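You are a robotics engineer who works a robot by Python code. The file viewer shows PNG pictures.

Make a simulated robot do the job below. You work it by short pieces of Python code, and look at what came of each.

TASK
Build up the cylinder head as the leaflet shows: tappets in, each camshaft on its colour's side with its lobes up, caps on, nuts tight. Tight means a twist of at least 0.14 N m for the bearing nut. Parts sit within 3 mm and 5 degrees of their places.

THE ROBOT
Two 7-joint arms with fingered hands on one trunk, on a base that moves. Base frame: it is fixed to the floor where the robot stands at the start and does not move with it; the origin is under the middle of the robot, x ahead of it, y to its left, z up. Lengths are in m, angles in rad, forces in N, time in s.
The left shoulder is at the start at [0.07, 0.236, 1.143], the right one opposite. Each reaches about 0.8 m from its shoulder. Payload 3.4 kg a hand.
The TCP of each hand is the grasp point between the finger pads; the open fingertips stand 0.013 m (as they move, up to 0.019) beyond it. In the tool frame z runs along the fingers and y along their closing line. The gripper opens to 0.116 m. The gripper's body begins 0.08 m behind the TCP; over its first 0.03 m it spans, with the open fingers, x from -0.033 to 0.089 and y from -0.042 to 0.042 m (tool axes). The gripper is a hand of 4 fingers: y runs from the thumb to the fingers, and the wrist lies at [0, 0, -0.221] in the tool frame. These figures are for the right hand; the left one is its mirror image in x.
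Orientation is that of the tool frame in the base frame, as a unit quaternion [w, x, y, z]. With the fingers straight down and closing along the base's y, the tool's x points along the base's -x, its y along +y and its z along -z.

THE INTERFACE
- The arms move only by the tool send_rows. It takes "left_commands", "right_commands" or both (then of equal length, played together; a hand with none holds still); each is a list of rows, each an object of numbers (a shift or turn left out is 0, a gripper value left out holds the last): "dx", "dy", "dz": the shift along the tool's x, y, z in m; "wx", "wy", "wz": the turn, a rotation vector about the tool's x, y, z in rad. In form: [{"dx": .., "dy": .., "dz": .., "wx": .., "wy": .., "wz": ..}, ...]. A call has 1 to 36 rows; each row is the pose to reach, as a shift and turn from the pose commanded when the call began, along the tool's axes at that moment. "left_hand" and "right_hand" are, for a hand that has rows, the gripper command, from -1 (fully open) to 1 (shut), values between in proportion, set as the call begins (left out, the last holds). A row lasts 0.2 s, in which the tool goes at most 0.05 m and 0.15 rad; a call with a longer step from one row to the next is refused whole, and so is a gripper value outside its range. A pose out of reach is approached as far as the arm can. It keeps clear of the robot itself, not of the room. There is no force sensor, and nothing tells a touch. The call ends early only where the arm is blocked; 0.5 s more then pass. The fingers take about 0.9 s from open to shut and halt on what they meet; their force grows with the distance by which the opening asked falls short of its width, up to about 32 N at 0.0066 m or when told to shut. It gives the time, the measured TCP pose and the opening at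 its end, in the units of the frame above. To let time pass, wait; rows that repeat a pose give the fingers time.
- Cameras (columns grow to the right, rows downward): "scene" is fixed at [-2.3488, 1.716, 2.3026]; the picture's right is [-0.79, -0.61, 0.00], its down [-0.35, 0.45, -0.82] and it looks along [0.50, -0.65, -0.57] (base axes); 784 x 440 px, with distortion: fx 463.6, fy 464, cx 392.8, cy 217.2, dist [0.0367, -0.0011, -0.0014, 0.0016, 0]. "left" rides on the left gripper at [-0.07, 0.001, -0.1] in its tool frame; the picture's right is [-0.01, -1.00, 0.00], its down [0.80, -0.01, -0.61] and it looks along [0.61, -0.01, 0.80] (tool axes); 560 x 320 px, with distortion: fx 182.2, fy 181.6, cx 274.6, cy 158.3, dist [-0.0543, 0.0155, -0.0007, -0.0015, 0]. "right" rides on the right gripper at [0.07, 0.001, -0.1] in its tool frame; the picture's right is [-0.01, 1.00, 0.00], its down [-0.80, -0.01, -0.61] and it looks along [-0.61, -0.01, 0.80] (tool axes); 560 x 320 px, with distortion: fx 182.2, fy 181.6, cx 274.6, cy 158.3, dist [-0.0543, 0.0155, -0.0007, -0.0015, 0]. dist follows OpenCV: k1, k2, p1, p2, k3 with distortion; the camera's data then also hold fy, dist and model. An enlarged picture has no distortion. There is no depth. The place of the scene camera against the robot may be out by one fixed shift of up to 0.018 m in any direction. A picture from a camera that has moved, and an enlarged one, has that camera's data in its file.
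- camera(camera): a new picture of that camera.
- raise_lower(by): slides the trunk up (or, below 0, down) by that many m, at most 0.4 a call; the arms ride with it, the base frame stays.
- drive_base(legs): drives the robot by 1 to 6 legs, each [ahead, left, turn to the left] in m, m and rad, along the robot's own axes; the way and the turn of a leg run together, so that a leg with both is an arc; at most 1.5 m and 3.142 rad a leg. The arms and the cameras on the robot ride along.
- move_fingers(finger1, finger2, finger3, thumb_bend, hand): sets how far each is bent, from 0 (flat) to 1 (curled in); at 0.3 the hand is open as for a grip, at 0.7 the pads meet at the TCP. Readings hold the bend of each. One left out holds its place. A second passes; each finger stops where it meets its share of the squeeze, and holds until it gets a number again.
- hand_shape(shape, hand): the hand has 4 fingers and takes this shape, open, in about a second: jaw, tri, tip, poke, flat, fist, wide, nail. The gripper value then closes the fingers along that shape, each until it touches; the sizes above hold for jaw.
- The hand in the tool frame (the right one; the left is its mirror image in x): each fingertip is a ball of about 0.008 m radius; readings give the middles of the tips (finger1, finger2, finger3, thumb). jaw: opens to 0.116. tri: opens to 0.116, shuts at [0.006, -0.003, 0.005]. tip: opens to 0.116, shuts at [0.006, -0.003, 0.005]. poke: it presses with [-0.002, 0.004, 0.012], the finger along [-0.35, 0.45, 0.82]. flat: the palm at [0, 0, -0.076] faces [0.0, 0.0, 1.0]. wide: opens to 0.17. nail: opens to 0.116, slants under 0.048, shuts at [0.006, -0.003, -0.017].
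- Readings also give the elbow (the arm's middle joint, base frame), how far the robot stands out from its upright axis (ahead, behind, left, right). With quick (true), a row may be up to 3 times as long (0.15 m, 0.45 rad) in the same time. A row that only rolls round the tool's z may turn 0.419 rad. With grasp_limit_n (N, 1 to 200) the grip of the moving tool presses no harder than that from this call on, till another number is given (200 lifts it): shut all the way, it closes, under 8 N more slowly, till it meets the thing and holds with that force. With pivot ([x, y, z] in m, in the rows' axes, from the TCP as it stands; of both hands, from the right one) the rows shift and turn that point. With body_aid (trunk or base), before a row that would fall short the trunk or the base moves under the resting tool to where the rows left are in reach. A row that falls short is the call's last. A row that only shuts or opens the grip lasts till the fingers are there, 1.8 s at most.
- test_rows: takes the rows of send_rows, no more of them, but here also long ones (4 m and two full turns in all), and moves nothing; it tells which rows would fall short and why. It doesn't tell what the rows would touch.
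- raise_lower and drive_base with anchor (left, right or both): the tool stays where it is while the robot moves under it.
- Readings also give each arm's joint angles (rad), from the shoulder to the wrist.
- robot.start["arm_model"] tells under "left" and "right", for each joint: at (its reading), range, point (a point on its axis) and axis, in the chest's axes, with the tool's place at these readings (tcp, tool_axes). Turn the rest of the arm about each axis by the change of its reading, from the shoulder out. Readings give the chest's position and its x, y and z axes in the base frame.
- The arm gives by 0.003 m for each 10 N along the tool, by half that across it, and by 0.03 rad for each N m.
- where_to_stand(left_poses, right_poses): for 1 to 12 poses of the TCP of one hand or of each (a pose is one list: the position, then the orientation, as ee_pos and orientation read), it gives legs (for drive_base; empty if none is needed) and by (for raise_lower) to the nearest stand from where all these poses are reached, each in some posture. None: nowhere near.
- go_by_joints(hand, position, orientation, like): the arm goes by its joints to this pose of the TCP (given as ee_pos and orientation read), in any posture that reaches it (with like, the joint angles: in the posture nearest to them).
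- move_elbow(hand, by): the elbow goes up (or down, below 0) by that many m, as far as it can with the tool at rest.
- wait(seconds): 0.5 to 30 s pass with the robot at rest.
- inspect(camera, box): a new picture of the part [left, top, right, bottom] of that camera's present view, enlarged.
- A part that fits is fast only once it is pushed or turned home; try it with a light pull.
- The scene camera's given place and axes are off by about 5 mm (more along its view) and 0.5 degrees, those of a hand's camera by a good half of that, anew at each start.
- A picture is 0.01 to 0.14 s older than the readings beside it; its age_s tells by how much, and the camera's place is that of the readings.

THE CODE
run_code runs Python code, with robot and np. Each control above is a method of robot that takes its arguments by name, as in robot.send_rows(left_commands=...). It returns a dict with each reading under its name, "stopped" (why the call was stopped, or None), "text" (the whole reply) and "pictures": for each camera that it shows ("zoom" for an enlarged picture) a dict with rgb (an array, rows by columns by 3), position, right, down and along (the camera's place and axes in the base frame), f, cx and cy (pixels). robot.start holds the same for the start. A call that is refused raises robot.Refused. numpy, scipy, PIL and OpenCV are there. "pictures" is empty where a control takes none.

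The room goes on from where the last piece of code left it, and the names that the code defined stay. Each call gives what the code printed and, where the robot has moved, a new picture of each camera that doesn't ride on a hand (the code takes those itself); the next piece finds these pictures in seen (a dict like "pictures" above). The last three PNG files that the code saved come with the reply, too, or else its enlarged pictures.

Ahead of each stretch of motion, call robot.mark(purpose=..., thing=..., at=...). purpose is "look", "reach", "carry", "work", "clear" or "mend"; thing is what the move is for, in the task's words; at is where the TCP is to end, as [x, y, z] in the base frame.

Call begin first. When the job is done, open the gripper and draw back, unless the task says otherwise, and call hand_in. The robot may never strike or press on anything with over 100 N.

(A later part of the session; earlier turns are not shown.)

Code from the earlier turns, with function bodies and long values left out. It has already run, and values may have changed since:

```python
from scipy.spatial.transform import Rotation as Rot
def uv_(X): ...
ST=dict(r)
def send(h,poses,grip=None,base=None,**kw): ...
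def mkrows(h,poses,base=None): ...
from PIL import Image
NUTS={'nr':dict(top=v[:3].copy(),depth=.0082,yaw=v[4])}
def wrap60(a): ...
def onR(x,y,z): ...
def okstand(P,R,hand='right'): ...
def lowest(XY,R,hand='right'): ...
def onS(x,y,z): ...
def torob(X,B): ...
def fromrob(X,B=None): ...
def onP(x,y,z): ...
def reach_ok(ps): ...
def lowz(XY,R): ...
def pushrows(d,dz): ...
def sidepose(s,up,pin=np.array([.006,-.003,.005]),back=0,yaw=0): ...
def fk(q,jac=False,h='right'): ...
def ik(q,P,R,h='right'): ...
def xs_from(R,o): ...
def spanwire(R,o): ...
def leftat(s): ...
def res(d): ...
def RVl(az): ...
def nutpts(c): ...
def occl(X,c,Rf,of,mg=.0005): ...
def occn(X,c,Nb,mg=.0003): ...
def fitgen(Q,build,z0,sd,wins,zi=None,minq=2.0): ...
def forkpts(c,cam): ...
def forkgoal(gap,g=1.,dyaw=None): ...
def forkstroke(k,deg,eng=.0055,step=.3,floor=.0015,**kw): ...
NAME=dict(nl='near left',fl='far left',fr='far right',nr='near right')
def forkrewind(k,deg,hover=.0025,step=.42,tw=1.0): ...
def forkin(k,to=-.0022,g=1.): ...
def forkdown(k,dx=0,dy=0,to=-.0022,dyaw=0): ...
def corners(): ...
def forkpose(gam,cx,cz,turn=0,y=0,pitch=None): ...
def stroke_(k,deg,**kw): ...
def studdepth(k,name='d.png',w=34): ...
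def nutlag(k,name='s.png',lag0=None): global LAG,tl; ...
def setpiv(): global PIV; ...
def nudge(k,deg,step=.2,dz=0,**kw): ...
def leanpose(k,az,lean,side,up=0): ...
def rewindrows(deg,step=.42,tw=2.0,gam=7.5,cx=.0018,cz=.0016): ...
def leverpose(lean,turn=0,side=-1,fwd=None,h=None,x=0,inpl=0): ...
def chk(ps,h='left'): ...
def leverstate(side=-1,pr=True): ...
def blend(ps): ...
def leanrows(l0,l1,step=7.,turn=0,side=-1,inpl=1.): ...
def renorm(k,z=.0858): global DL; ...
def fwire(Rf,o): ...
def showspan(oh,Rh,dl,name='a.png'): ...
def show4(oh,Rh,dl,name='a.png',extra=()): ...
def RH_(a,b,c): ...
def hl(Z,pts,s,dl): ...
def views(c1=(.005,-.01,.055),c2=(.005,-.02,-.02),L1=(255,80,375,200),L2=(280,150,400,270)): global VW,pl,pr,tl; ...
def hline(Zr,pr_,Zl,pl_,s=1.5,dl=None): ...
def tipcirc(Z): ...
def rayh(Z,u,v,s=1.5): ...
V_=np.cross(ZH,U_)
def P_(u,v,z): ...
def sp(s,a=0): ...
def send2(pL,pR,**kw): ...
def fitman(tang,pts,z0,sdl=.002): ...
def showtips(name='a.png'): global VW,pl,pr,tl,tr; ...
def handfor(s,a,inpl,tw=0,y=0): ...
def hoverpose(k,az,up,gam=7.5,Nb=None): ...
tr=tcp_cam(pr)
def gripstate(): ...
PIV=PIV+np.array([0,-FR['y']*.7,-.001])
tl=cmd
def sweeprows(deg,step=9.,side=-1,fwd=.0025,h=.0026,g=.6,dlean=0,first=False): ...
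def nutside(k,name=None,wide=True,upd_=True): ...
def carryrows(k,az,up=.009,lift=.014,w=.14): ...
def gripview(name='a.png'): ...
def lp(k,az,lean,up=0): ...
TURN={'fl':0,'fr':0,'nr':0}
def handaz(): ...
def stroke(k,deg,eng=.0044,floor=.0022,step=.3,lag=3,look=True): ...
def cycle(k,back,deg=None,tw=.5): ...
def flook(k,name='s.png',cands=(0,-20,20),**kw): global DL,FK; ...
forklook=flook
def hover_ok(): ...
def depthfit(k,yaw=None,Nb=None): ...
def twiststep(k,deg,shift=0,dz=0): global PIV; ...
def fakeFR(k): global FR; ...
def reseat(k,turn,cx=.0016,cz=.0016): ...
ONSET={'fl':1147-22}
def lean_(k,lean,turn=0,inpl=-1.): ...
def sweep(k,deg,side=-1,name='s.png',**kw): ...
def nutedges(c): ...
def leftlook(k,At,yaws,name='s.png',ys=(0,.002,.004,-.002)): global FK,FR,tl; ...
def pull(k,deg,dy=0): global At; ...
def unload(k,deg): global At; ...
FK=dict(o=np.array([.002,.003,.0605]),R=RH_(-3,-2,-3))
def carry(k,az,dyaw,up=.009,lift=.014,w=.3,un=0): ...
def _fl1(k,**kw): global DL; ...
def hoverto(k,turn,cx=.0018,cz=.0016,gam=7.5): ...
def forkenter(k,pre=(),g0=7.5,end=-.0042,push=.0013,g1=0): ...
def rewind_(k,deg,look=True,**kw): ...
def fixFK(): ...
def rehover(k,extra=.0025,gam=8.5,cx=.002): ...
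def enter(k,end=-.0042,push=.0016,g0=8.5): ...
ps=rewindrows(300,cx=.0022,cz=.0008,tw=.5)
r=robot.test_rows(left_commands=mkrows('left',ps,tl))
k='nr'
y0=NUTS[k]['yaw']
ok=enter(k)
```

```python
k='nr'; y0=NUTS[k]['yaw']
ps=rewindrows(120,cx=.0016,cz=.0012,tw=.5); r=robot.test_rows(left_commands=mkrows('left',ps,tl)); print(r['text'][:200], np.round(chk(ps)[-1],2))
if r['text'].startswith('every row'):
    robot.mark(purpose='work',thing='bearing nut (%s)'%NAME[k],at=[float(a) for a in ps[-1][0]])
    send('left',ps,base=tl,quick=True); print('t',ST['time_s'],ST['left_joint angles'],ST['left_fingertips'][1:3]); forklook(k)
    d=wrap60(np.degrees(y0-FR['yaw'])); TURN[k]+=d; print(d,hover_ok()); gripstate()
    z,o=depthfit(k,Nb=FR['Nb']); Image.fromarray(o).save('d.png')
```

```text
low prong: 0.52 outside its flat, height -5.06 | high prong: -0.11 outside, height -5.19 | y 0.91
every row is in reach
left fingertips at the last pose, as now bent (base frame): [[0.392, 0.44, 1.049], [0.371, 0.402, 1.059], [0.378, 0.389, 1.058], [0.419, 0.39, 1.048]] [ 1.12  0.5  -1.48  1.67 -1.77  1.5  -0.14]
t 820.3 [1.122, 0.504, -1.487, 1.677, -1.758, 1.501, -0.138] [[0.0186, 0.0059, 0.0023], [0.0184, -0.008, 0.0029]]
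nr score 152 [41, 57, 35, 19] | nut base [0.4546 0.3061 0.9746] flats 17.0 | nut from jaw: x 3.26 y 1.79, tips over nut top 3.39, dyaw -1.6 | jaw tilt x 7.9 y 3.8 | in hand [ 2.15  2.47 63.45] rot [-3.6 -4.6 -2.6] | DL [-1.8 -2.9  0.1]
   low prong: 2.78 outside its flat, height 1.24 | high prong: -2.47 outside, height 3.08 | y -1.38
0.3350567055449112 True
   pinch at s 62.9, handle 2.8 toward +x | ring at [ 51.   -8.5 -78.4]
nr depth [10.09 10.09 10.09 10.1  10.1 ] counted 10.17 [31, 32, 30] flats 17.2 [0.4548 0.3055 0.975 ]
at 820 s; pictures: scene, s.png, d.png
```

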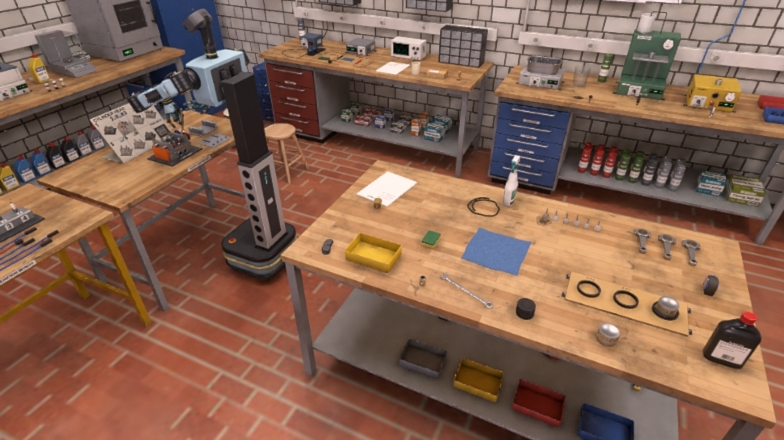

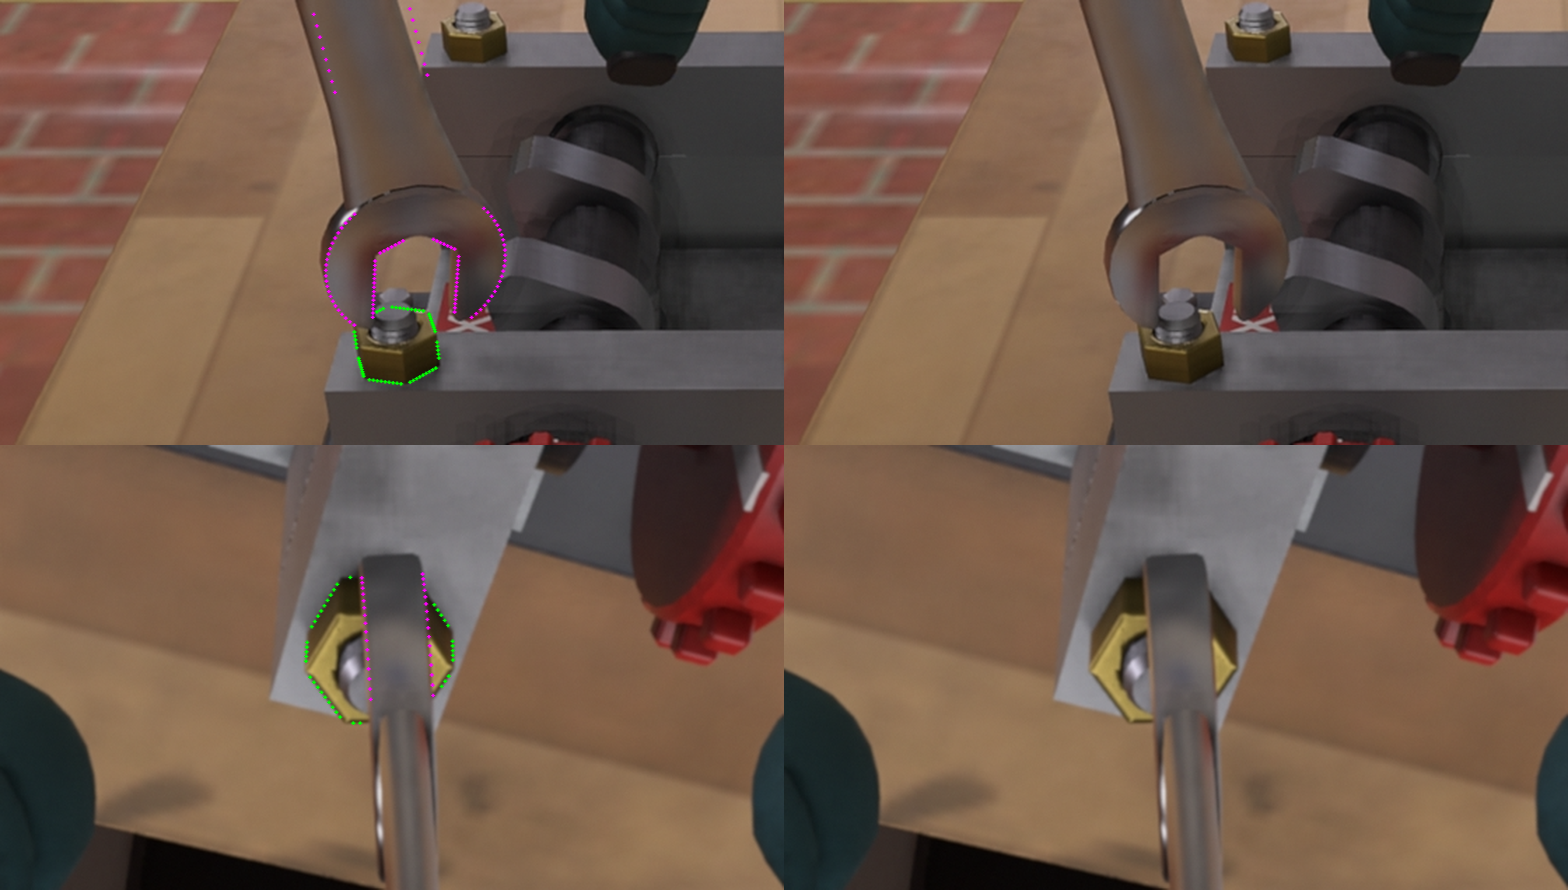

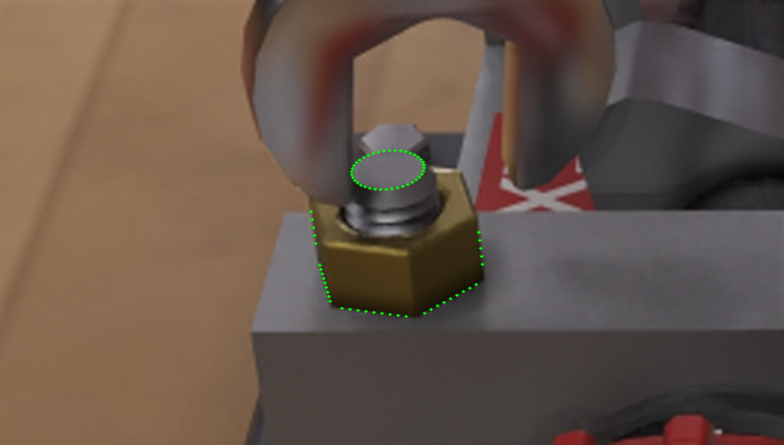

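```python
k='nr'; NUTS[k]['depth']=.0101; y0=NUTS[k]['yaw']; ok=enter(k); print(ok)
if ok:
    TURN[k]+=wrap60(np.degrees(y0-FR['yaw'])); gripstate(); setpiv(); print(PIV); l=twiststep(k,38)
```

```text
low prong: 2.78 outside its flat, height 1.24 | high prong: -2.47 outside, height 3.08 | y -1.38
t 822.3
nr score 142 [25, 61, 40, 15] | nut base [0.4548 0.3058 0.975 ] flats 16.4 | nut from jaw: x -0.53 y 0.79, tips over nut top -3.23, dyaw -1.2 | jaw tilt x -1.2 y 3.6 | in hand [ 2.88  2.25 63.71] rot [-3.4 -4.  -3.3] | DL [-1.7 -2.9 -0.9]
   low prong: -0.20 outside its flat, height -4.34 | high prong: 0.64 outside, height -4.62 | y -0.49
True
   pinch at s 62.9, handle 2.9 toward +x | ring at [ 50.3  -8.8 -78.6]
[0.0016 0.0034 0.0766]
lag 10.8 | flats 47.4 | hand az -23.4 | score 34 | nut in hand [ 1.8  4.3 77.4] | tips [[0.0186, 0.0059, 0.0023], [0.0184, -0.008, 0.0029]]
   t 825.8 turned 29.2, in all 564
at 826 s; pictures: scene, s.png
```

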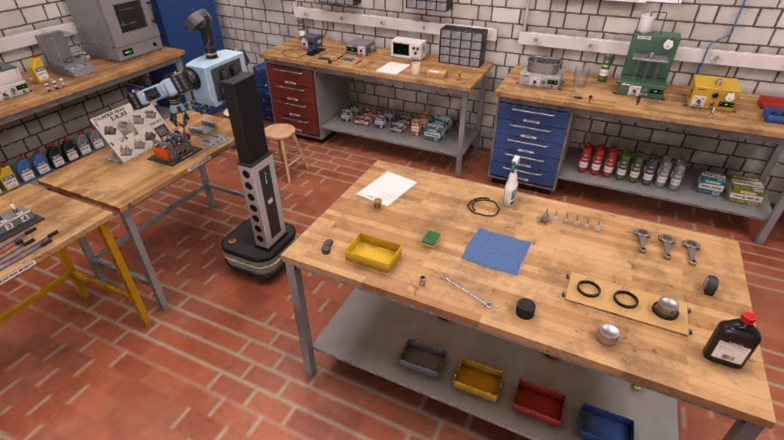

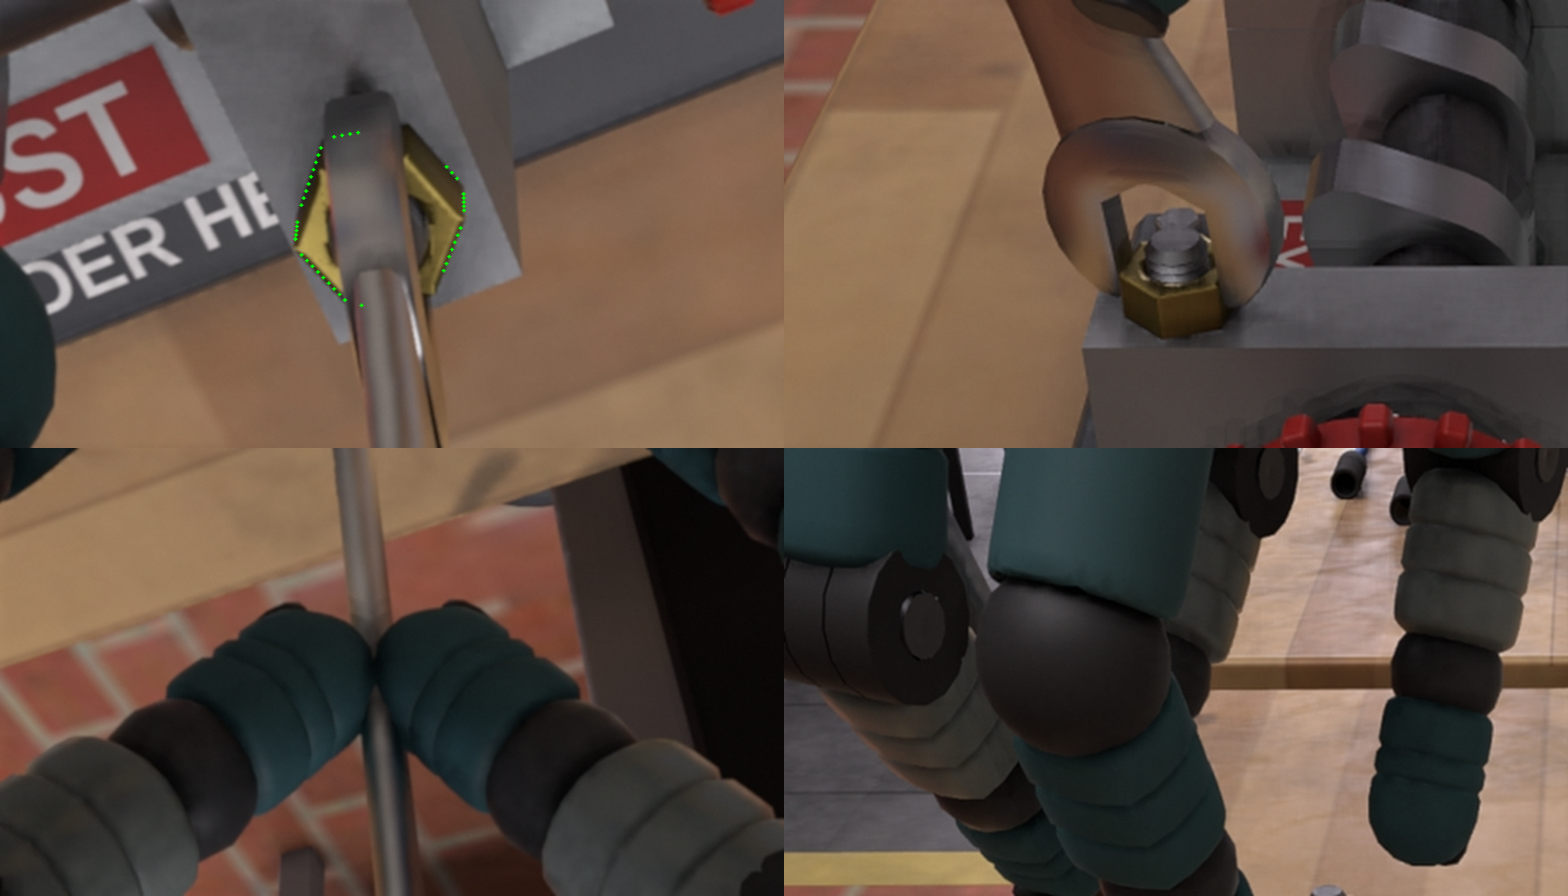

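```python
k='nr'; ONSET[k]=555; NUTS[k]['depth']=.0102; forklook(k); corners(); gripstate()
ps=[leverpose(38*s,0,inpl=-(1-s),h=.0019+.0008*s,fwd=.0022*s) for s in (0,.33,.66,1)]+[leverpose(38,-t) for t in (20,40,60,70,80)]
r=robot.test_rows(left_commands=mkrows('left',ps,tl)); print(r['text'][:700])
RT=np.array([tr[0]+tr[1]@np.array(a) for a in ST['right_fingertips']]); print(np.round([uv_(a) for a in RT],3))
for p,q in zip(ps,chk(ps)):
    H=(RT-p[0])@p[1]; print(np.round(q,2),np.round(H[np.argmin(np.hypot(H[:,0],H[:,1]))],3))
```

```text
nr score 144 [23, 62, 36, 23] | nut base [0.4546 0.3072 0.9736] flats 47.5 | nut from jaw: x -0.52 y 0.29, tips over nut top -3.00, dyaw 1.7 | jaw tilt x -2.6 y 3.0 | in hand [ 3.45  3.59 64.66] rot [-2.8 -5.3 -9.3] | DL [-2.3 -4.5  0. ]
   low prong: -0.09 outside its flat, height -3.94 | high prong: 0.51 outside, height -4.55 | y -0.02
   pinch at s 63.6, handle 5.0 toward +x | ring at [ 53.3 -10.6 -76.6]
every row is in reach
left fingertips at the last pose, as now bent (base frame): [[0.356, 0.366, 1.045], [0.332, 0.403, 1.041], [0.321, 0.403, 1.032], [0.309, 0.367, 1.013]]
[[0.572 0.146 1.106]
 [0.571 0.144 1.068]
 [0.439 0.146 1.068]
 [0.44  0.145 1.106]]
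[ 1.18  0.51 -1.6   1.81 -1.87  1.44 -0.65] [-0.039 -0.151 -0.012]
[ 1.22  0.3  -1.67  1.69 -1.92  1.61 -0.51] [-0.029 -0.125 -0.082]
[ 1.23  0.08 -1.75  1.51 -1.94  1.75 -0.44] [-0.02  -0.09  -0.107]
[ 1.2  -0.16 -1.85  1.23 -1.95  1.88 -0.44] [-0.011 -0.049 -0.124]
[ 1.25 -0.1  -1.94  1.5  -2.04  1.84 -0.55] [-0.061 -0.026 -0.119]
[ 1.32 -0.04 -2.05  1.76 -2.16  1.77 -0.66] [-0.101  0.009 -0.103]
[ 1.41  0.02 -2.17  2.   -2.32  1.66 -0.78] [-0.131  0.03  -0.048]
[ 1.46  0.06 -2.25  2.1  -2.42  1.59 -0.85] [-0.136  0.052 -0.034]
[ 1.52  0.1  -2.33  2.2  -2.53  1.5  -0.91] [-0.138  0.075 -0.018]
at 826 s; pictures: scene, s.png
```

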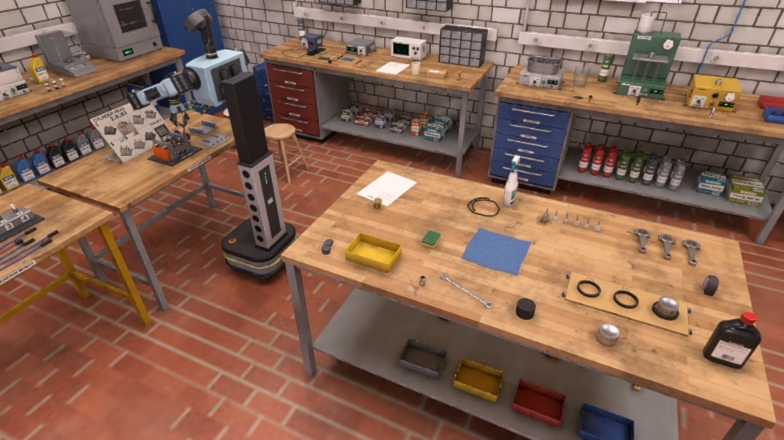

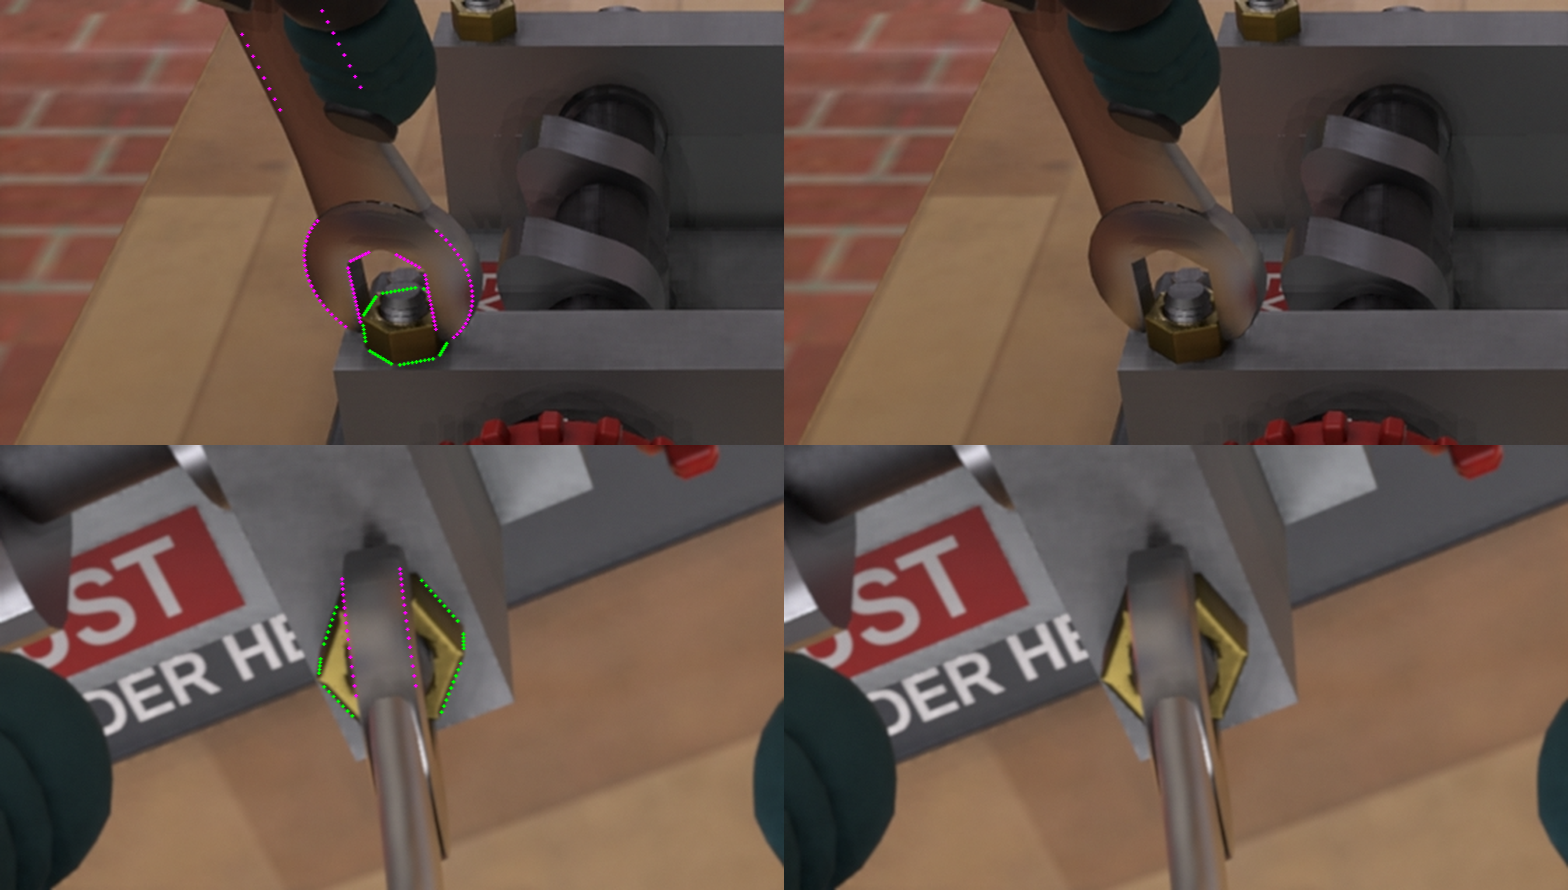

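```python
k='nr'; lean=38; n=int(np.ceil(abs(lean)/7.5+1)); wt=np.ones(n); wt[0]=.5; wt[-1]=.45; S_=np.r_[0,np.cumsum(wt)/wt.sum()]
pL=blend([leverpose(lean*s,0,inpl=-1.5*(1-s),h=.0019+.0008*s,fwd=.0022*s) for s in S_])
m=len(pL); sm=lambda x:(lambda t:t*t*(3-2*t))(np.clip(x,0,1))
pR=[(tr[0]-V_*.07*sm((i+1)/(m-2)),tr[1]) for i in range(m)]
print(m, np.round([uv_(p[0]) for p in pR],3))
RT=np.array([pR[-1][0]+tr[1]@np.array(a) for a in ST['right_fingertips']])
for p in [leverpose(38,-t) for t in (0,20,40,60)]:
    H=(RT-p[0])@p[1]; print(np.round(H[np.argmin(np.hypot(H[:,0],H[:,1]))],3))
robot.mark(purpose='work',thing='bearing nut (%s)'%NAME[k],at=[float(a) for a in pL[-1][0]])
send2(pL,pR); print(ST['time_s'],ST['left_joint angles']); forklook(k); leverstate(); gripstate()
```

```text
7 [[0.506 0.133 1.087]
 [0.506 0.116 1.087]
 [0.506 0.095 1.087]
 [0.506 0.078 1.087]
 [0.506 0.071 1.087]
 [0.506 0.071 1.087]
 [0.506 0.071 1.087]]
[-0.031 -0.102 -0.165]
[-0.102 -0.068 -0.157]
[-0.159 -0.017 -0.133]
[-0.193  0.045 -0.097]
827.8 [[-0.0196, 0.0288, 0.0033], [0.0186, 0.0059, 0.0023], [0.0184, -0.008, 0.0029], [-0.0195, -0.0284, 0.0054]] [[0.0188, 0.0666, 0.0053], [-0.0188, 0.0656, 0.0039], [-0.0185, -0.0661, 0.0052], [0.0193, -0.065, 0.004]]
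827.8 [1.241, -0.152, -1.897, 1.265, -1.892, 1.845, -0.41]
nr score 80 [7, 25, 29, 20] | nut base [0.4562 0.3079 0.973 ] flats 46.6 | nut from jaw: x -2.75 y 1.51, tips over nut top -4.32, dyaw -1.4 | jaw tilt x 1.3 y 35.2 | in hand [ 2.94  1.75 61.37] rot [-2.8 -3.6 -8.8] | DL [-0.6 -6.5  3.6]
   lever: tips x 2.90 fwd 1.46 h 1.19 | lean 37.9 toward -103 | jaw lag -1.4, hand lag 3.6 | jaw x-axis dips -1.6, hand x-axis dips -9.6 | flats 46.6 | tips y [0.0059, -0.008]
   pinch at s 60.7, handle 1.8 toward +x | ring at [ 48.6 -11.6 -81.4]
at 828 s; pictures: scene, s.png
```

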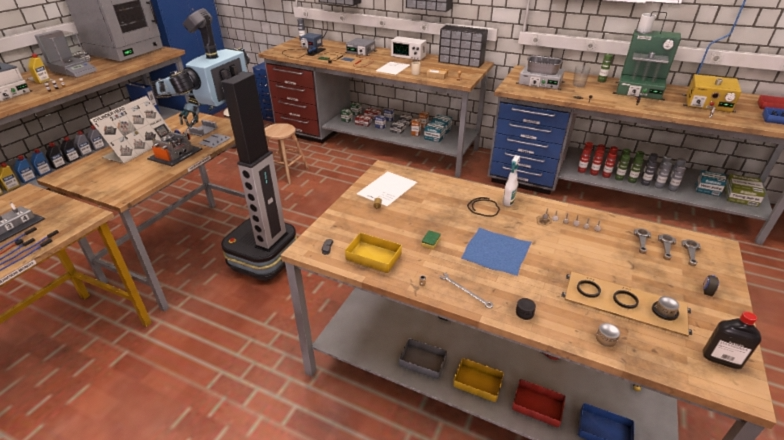

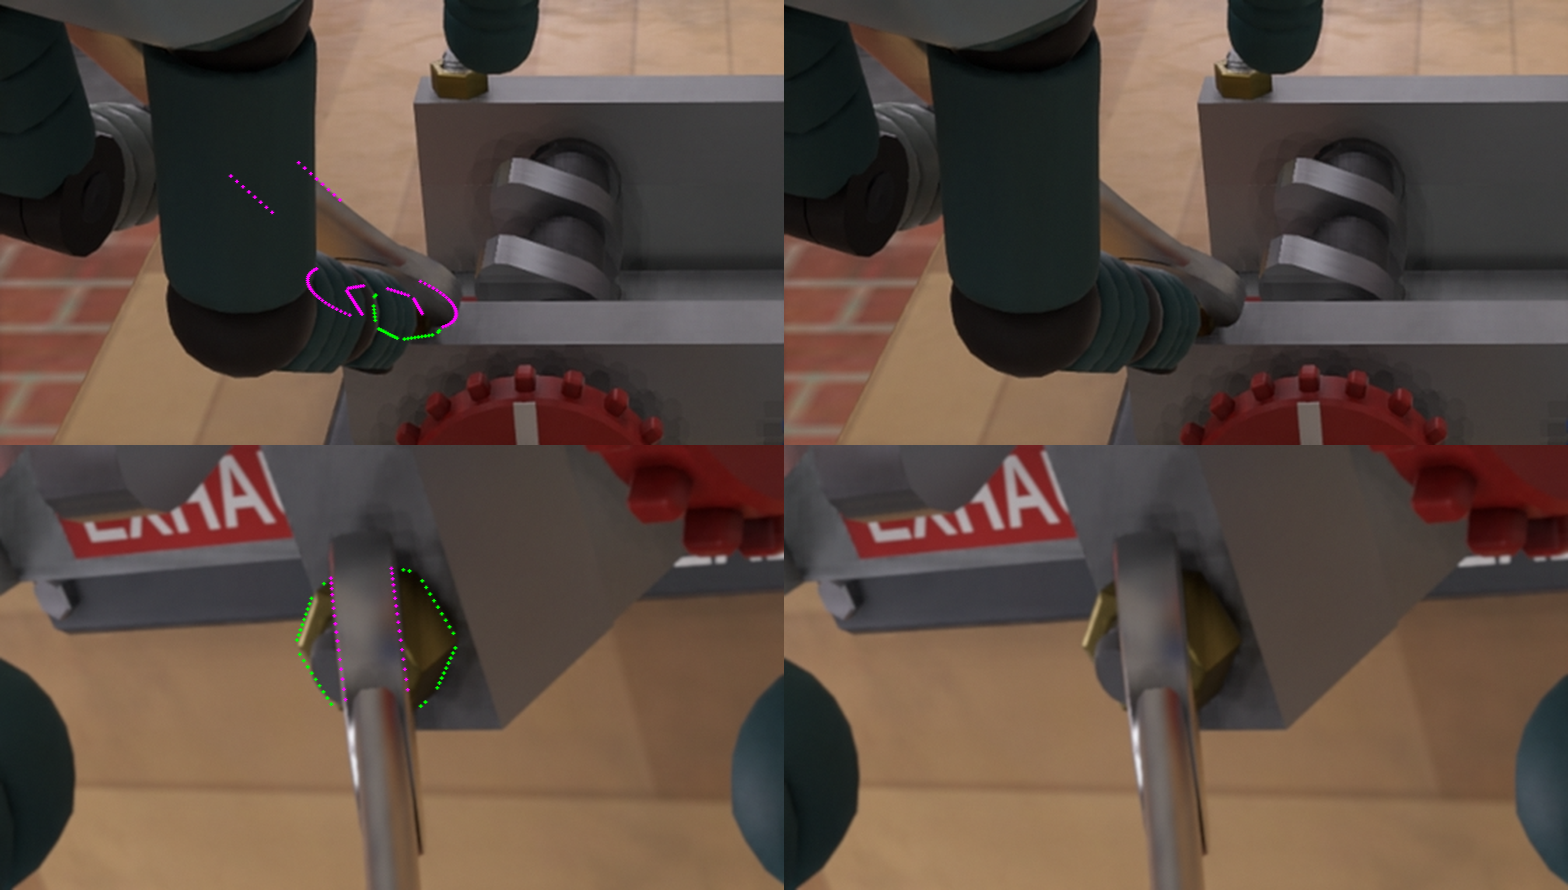

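```python
k='nr'
def fixFK(): FK['o']=np.array([2.7,3.0,62.5])*1e-3; FK['R']=Rot.from_rotvec(np.radians([-3.0,-4.0,-7.5])).as_matrix()
fixFK(); At=leftlook(k,np.array([.002,.001,.075]),[NUTS[k]['yaw']]); leverstate(); print(At)
```

```text
left only: jaw score 28 nut [21, 8] | jaw in hand [ 3.8  2.5 60.5] twist -5.4 | nut in hand [ 0.6  0.8 75.6], direction 21.91 | nut off jaw plane -0.66
   lever: tips x 1.71 fwd -0.44 h 5.04 | lean 37.8 toward -104 | jaw lag 0.9, hand lag 3.1 | jaw x-axis dips -3.5, hand x-axis dips -9.6 | flats 46.1 | tips y [0.0059, -0.008]
[0.0006 0.0008 0.0756]
at 828 s; pictures: s.png
```

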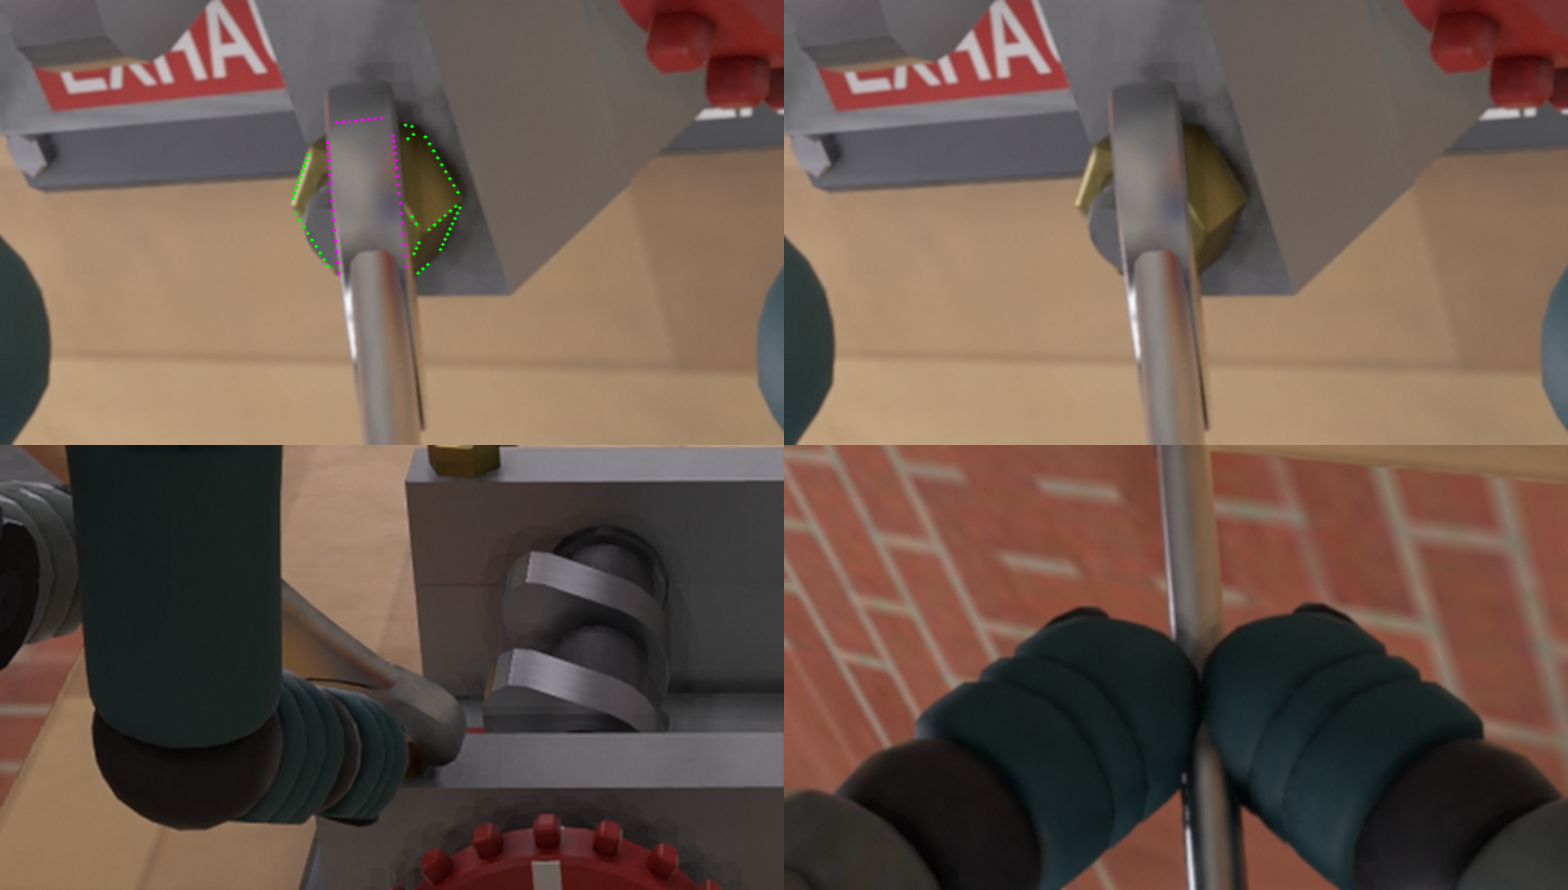

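```python
k='nr'; TURN[k]=565; fixFK(); d=pull(k,40,dy=.0012)
```

```text
left only: jaw score 23 nut [25, 7] | jaw in hand [ 7.3  1.9 60.5] twist -14.6 | nut in hand [ 2.1  0.8 75. ], direction 22.38 | nut off jaw plane -1.00
   lever: tips x 4.59 fwd 0.17 h 4.64 | lean 38.0 toward -136 | jaw lag -0.6, hand lag 10.9 | jaw x-axis dips -0.6, hand x-axis dips -9.5 | flats 13.9 | tips y [0.0061, -0.008]
   t 829.5 nut turned 32.2 of 40.0, 42 past seat | hand gave 1.68 mm (camera), [ 0.2 -0.5 -0.2] (readings) [1.375, -0.061, -2.091, 1.782, -2.114, 1.719, -0.623]
at 829 s; pictures: scene, s.png
```

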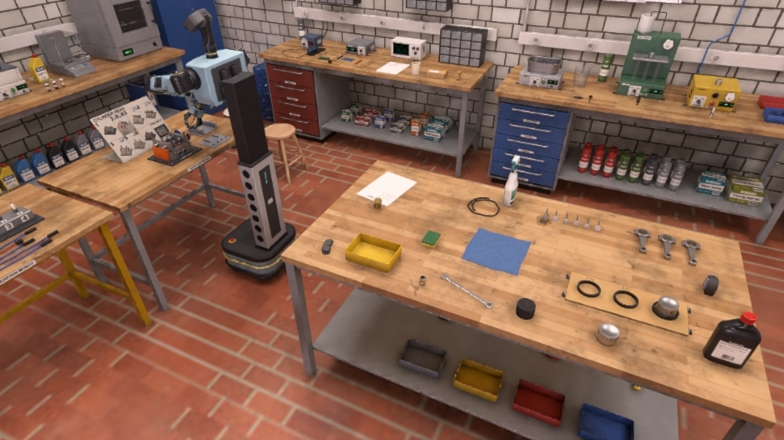

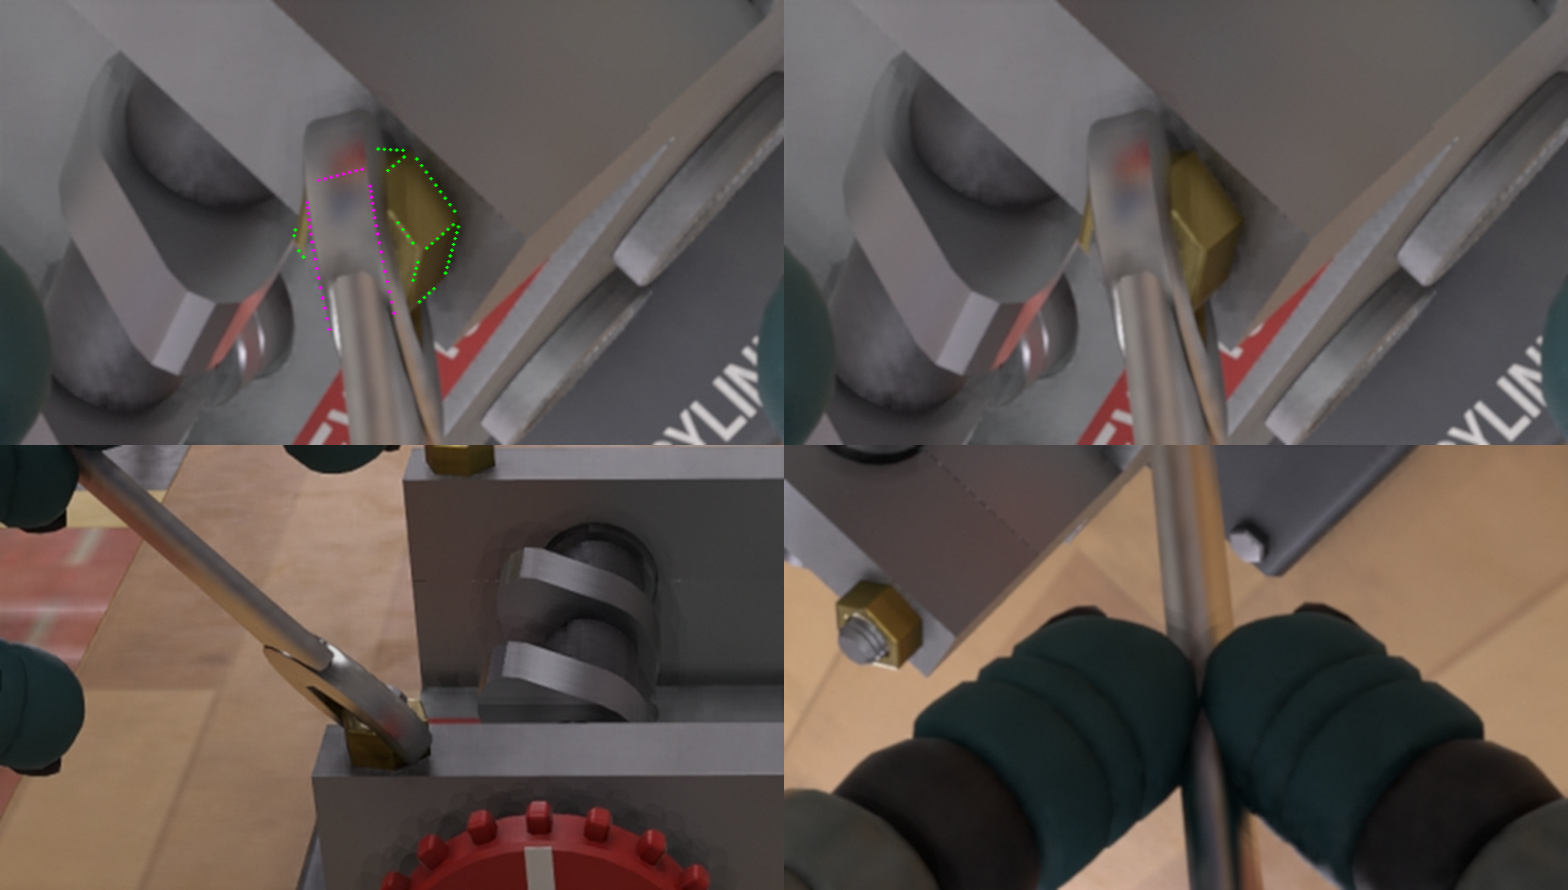

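```python
k='nr'; fixFK(); d=pull(k,9)
```

```text
left only: jaw score 18 nut [24, 7] | jaw in hand [ 7.2  1.5 60.5] twist -17.3 | nut in hand [ 2.8  0.4 74.7], direction 22.62 | nut off jaw plane -0.80
   lever: tips x 3.78 fwd 0.24 h 4.16 | lean 37.4 toward -143 | jaw lag -0.2, hand lag 13.5 | jaw x-axis dips 1.2, hand x-axis dips -9.3 | flats 7.5 | tips y [0.0061, -0.008]
   t 830.4 nut turned 6.5 of 9.0, 49 past seat | hand gave 0.85 mm (camera), [-2.1  1.5 -1.6] (readings) [1.417, -0.035, -2.142, 1.894, -2.183, 1.676, -0.672]
at 830 s; pictures: scene, s.png
```

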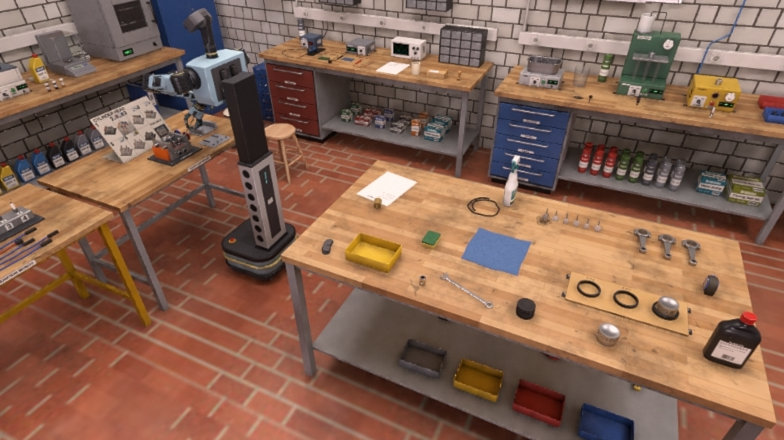

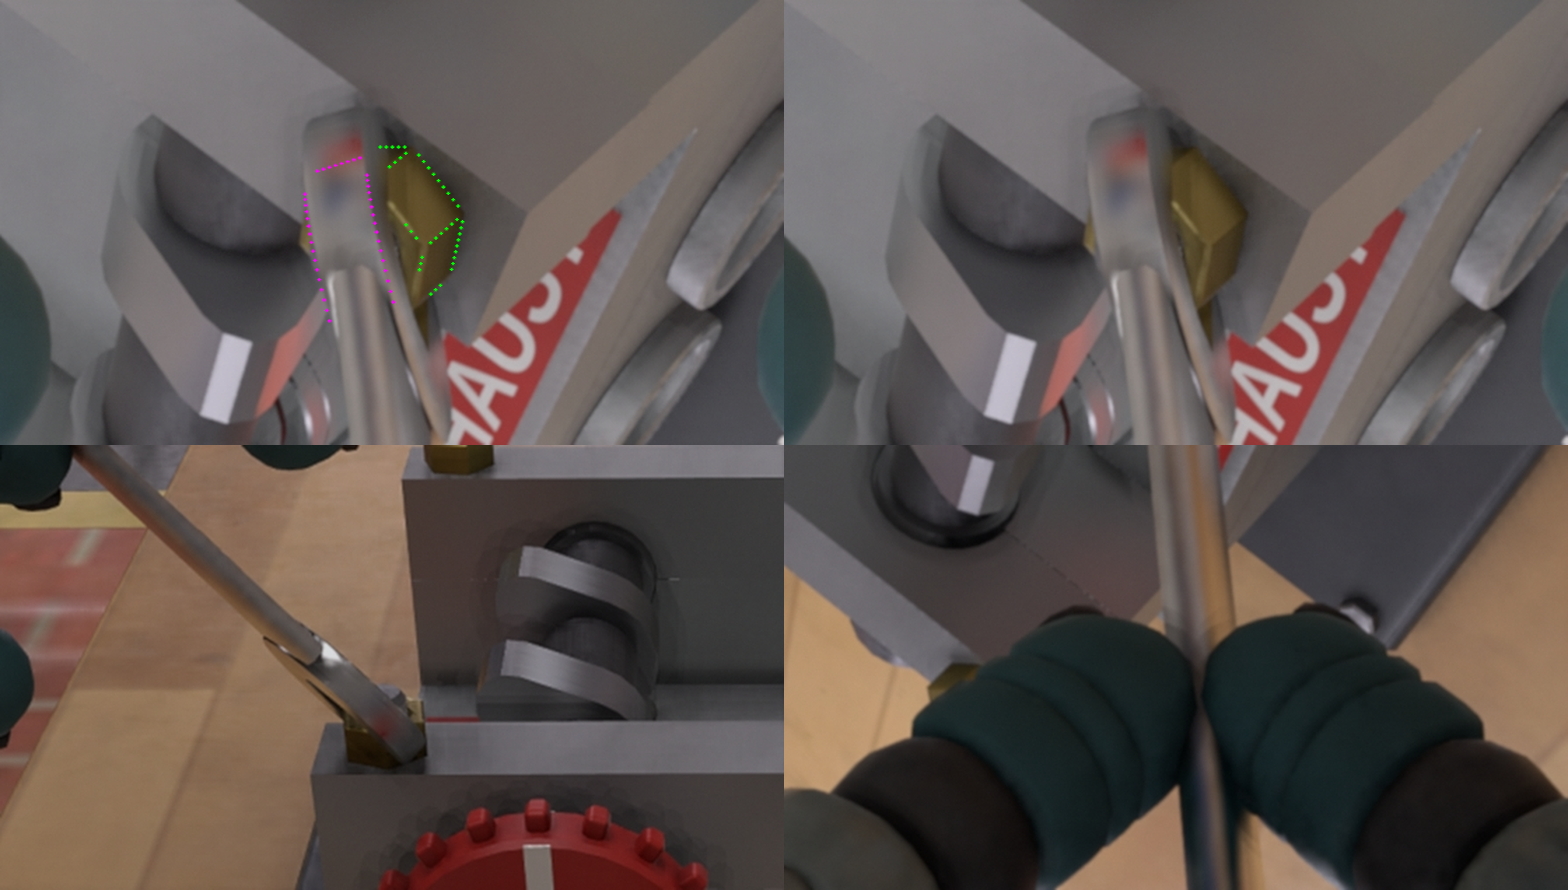

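```python
k='nr'; fixFK(); d=pull(k,8,dy=-.0005); print(ST['left_fingertips'])
```

```text
left only: jaw score 19 nut [19, 8] | jaw in hand [ 3.8  5.1 60.5] twist -10.9 | nut in hand [ 3.5  1.2 74.4], direction 22.85 | nut off jaw plane -2.93
   lever: tips x -1.81 fwd 1.94 h 5.17 | lean 39.9 toward -148 | jaw lag 9.6, hand lag 15.8 | jaw x-axis dips 0.2, hand x-axis dips -9.6 | flats 1.7 | tips y [0.0075, -0.008]
   t 831.4 nut turned 5.8 of 8.0, 54 past seat | hand gave 0.81 mm (camera), [-0.  -0.8  0.5] (readings) [1.454, -0.014, -2.19, 1.979, -2.25, 1.628, -0.723]
[[-0.0196, 0.0288, 0.0033], [0.0189, 0.0075, 0.0032], [0.0184, -0.008, 0.0029], [-0.0195, -0.0284, 0.0054]]
at 831 s; pictures: scene, s.png
```

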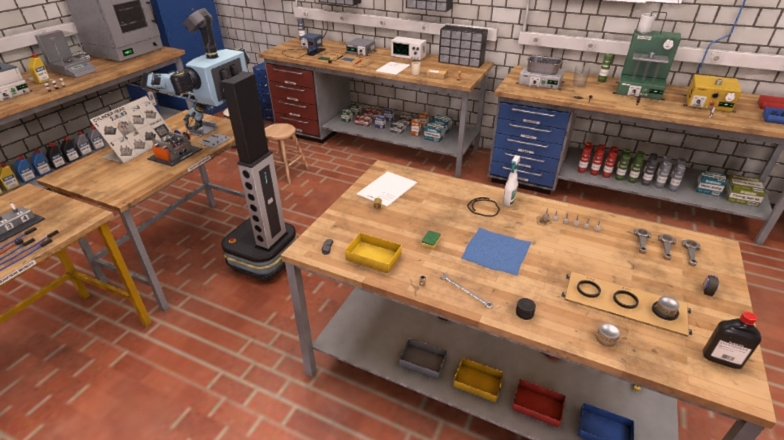

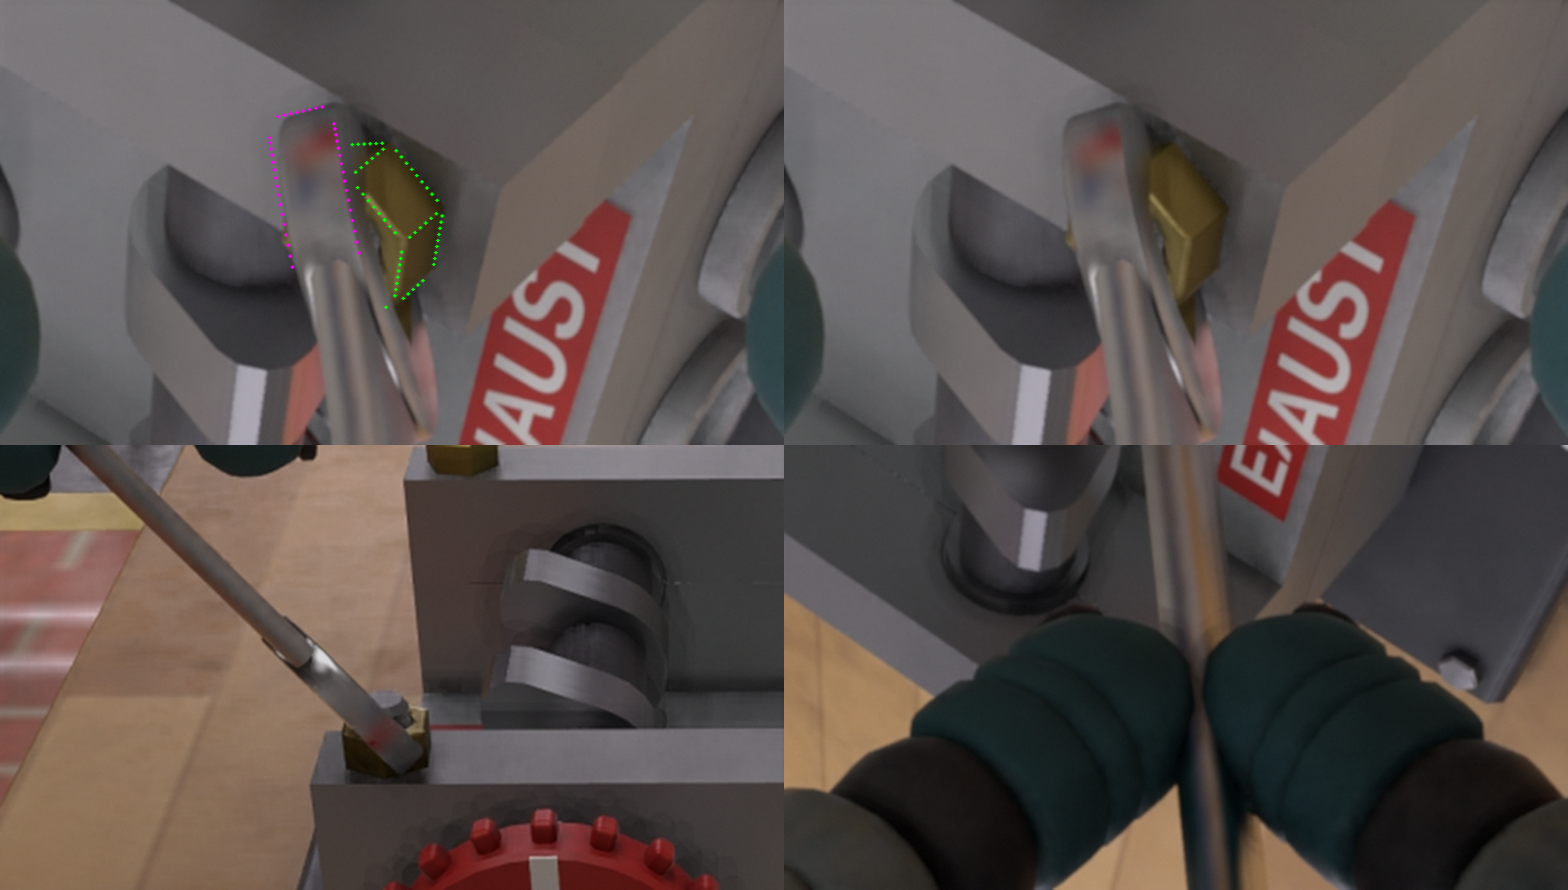

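```python
k='nr'; fixFK(); unload(k,11); print(ST['left_fingertips'])
```

```text
left only: jaw score 22 nut [25, 3] | jaw in hand [ 4.   0.8 60.5] twist -14.9 | nut in hand [ 1.2  1.2 75.4], direction 22.10 | nut off jaw plane 1.54
   lever: tips x 1.82 fwd -2.26 h 3.45 | lean 36.0 toward -148 | jaw lag -5.2, hand lag 5.0 | jaw x-axis dips 1.4, hand x-axis dips -10.0 | flats 1.6 | tips y [0.006, -0.008]
   t 832.6 nut went back -0.1 | hand sprang 2.68 mm (camera), [2.6 0.  1. ] (readings)
[[-0.0196, 0.0288, 0.0033], [0.0191, 0.006, 0.0028], [0.0184, -0.008, 0.0029], [-0.0195, -0.0284, 0.0054]]
at 833 s; pictures: scene, s.png
```

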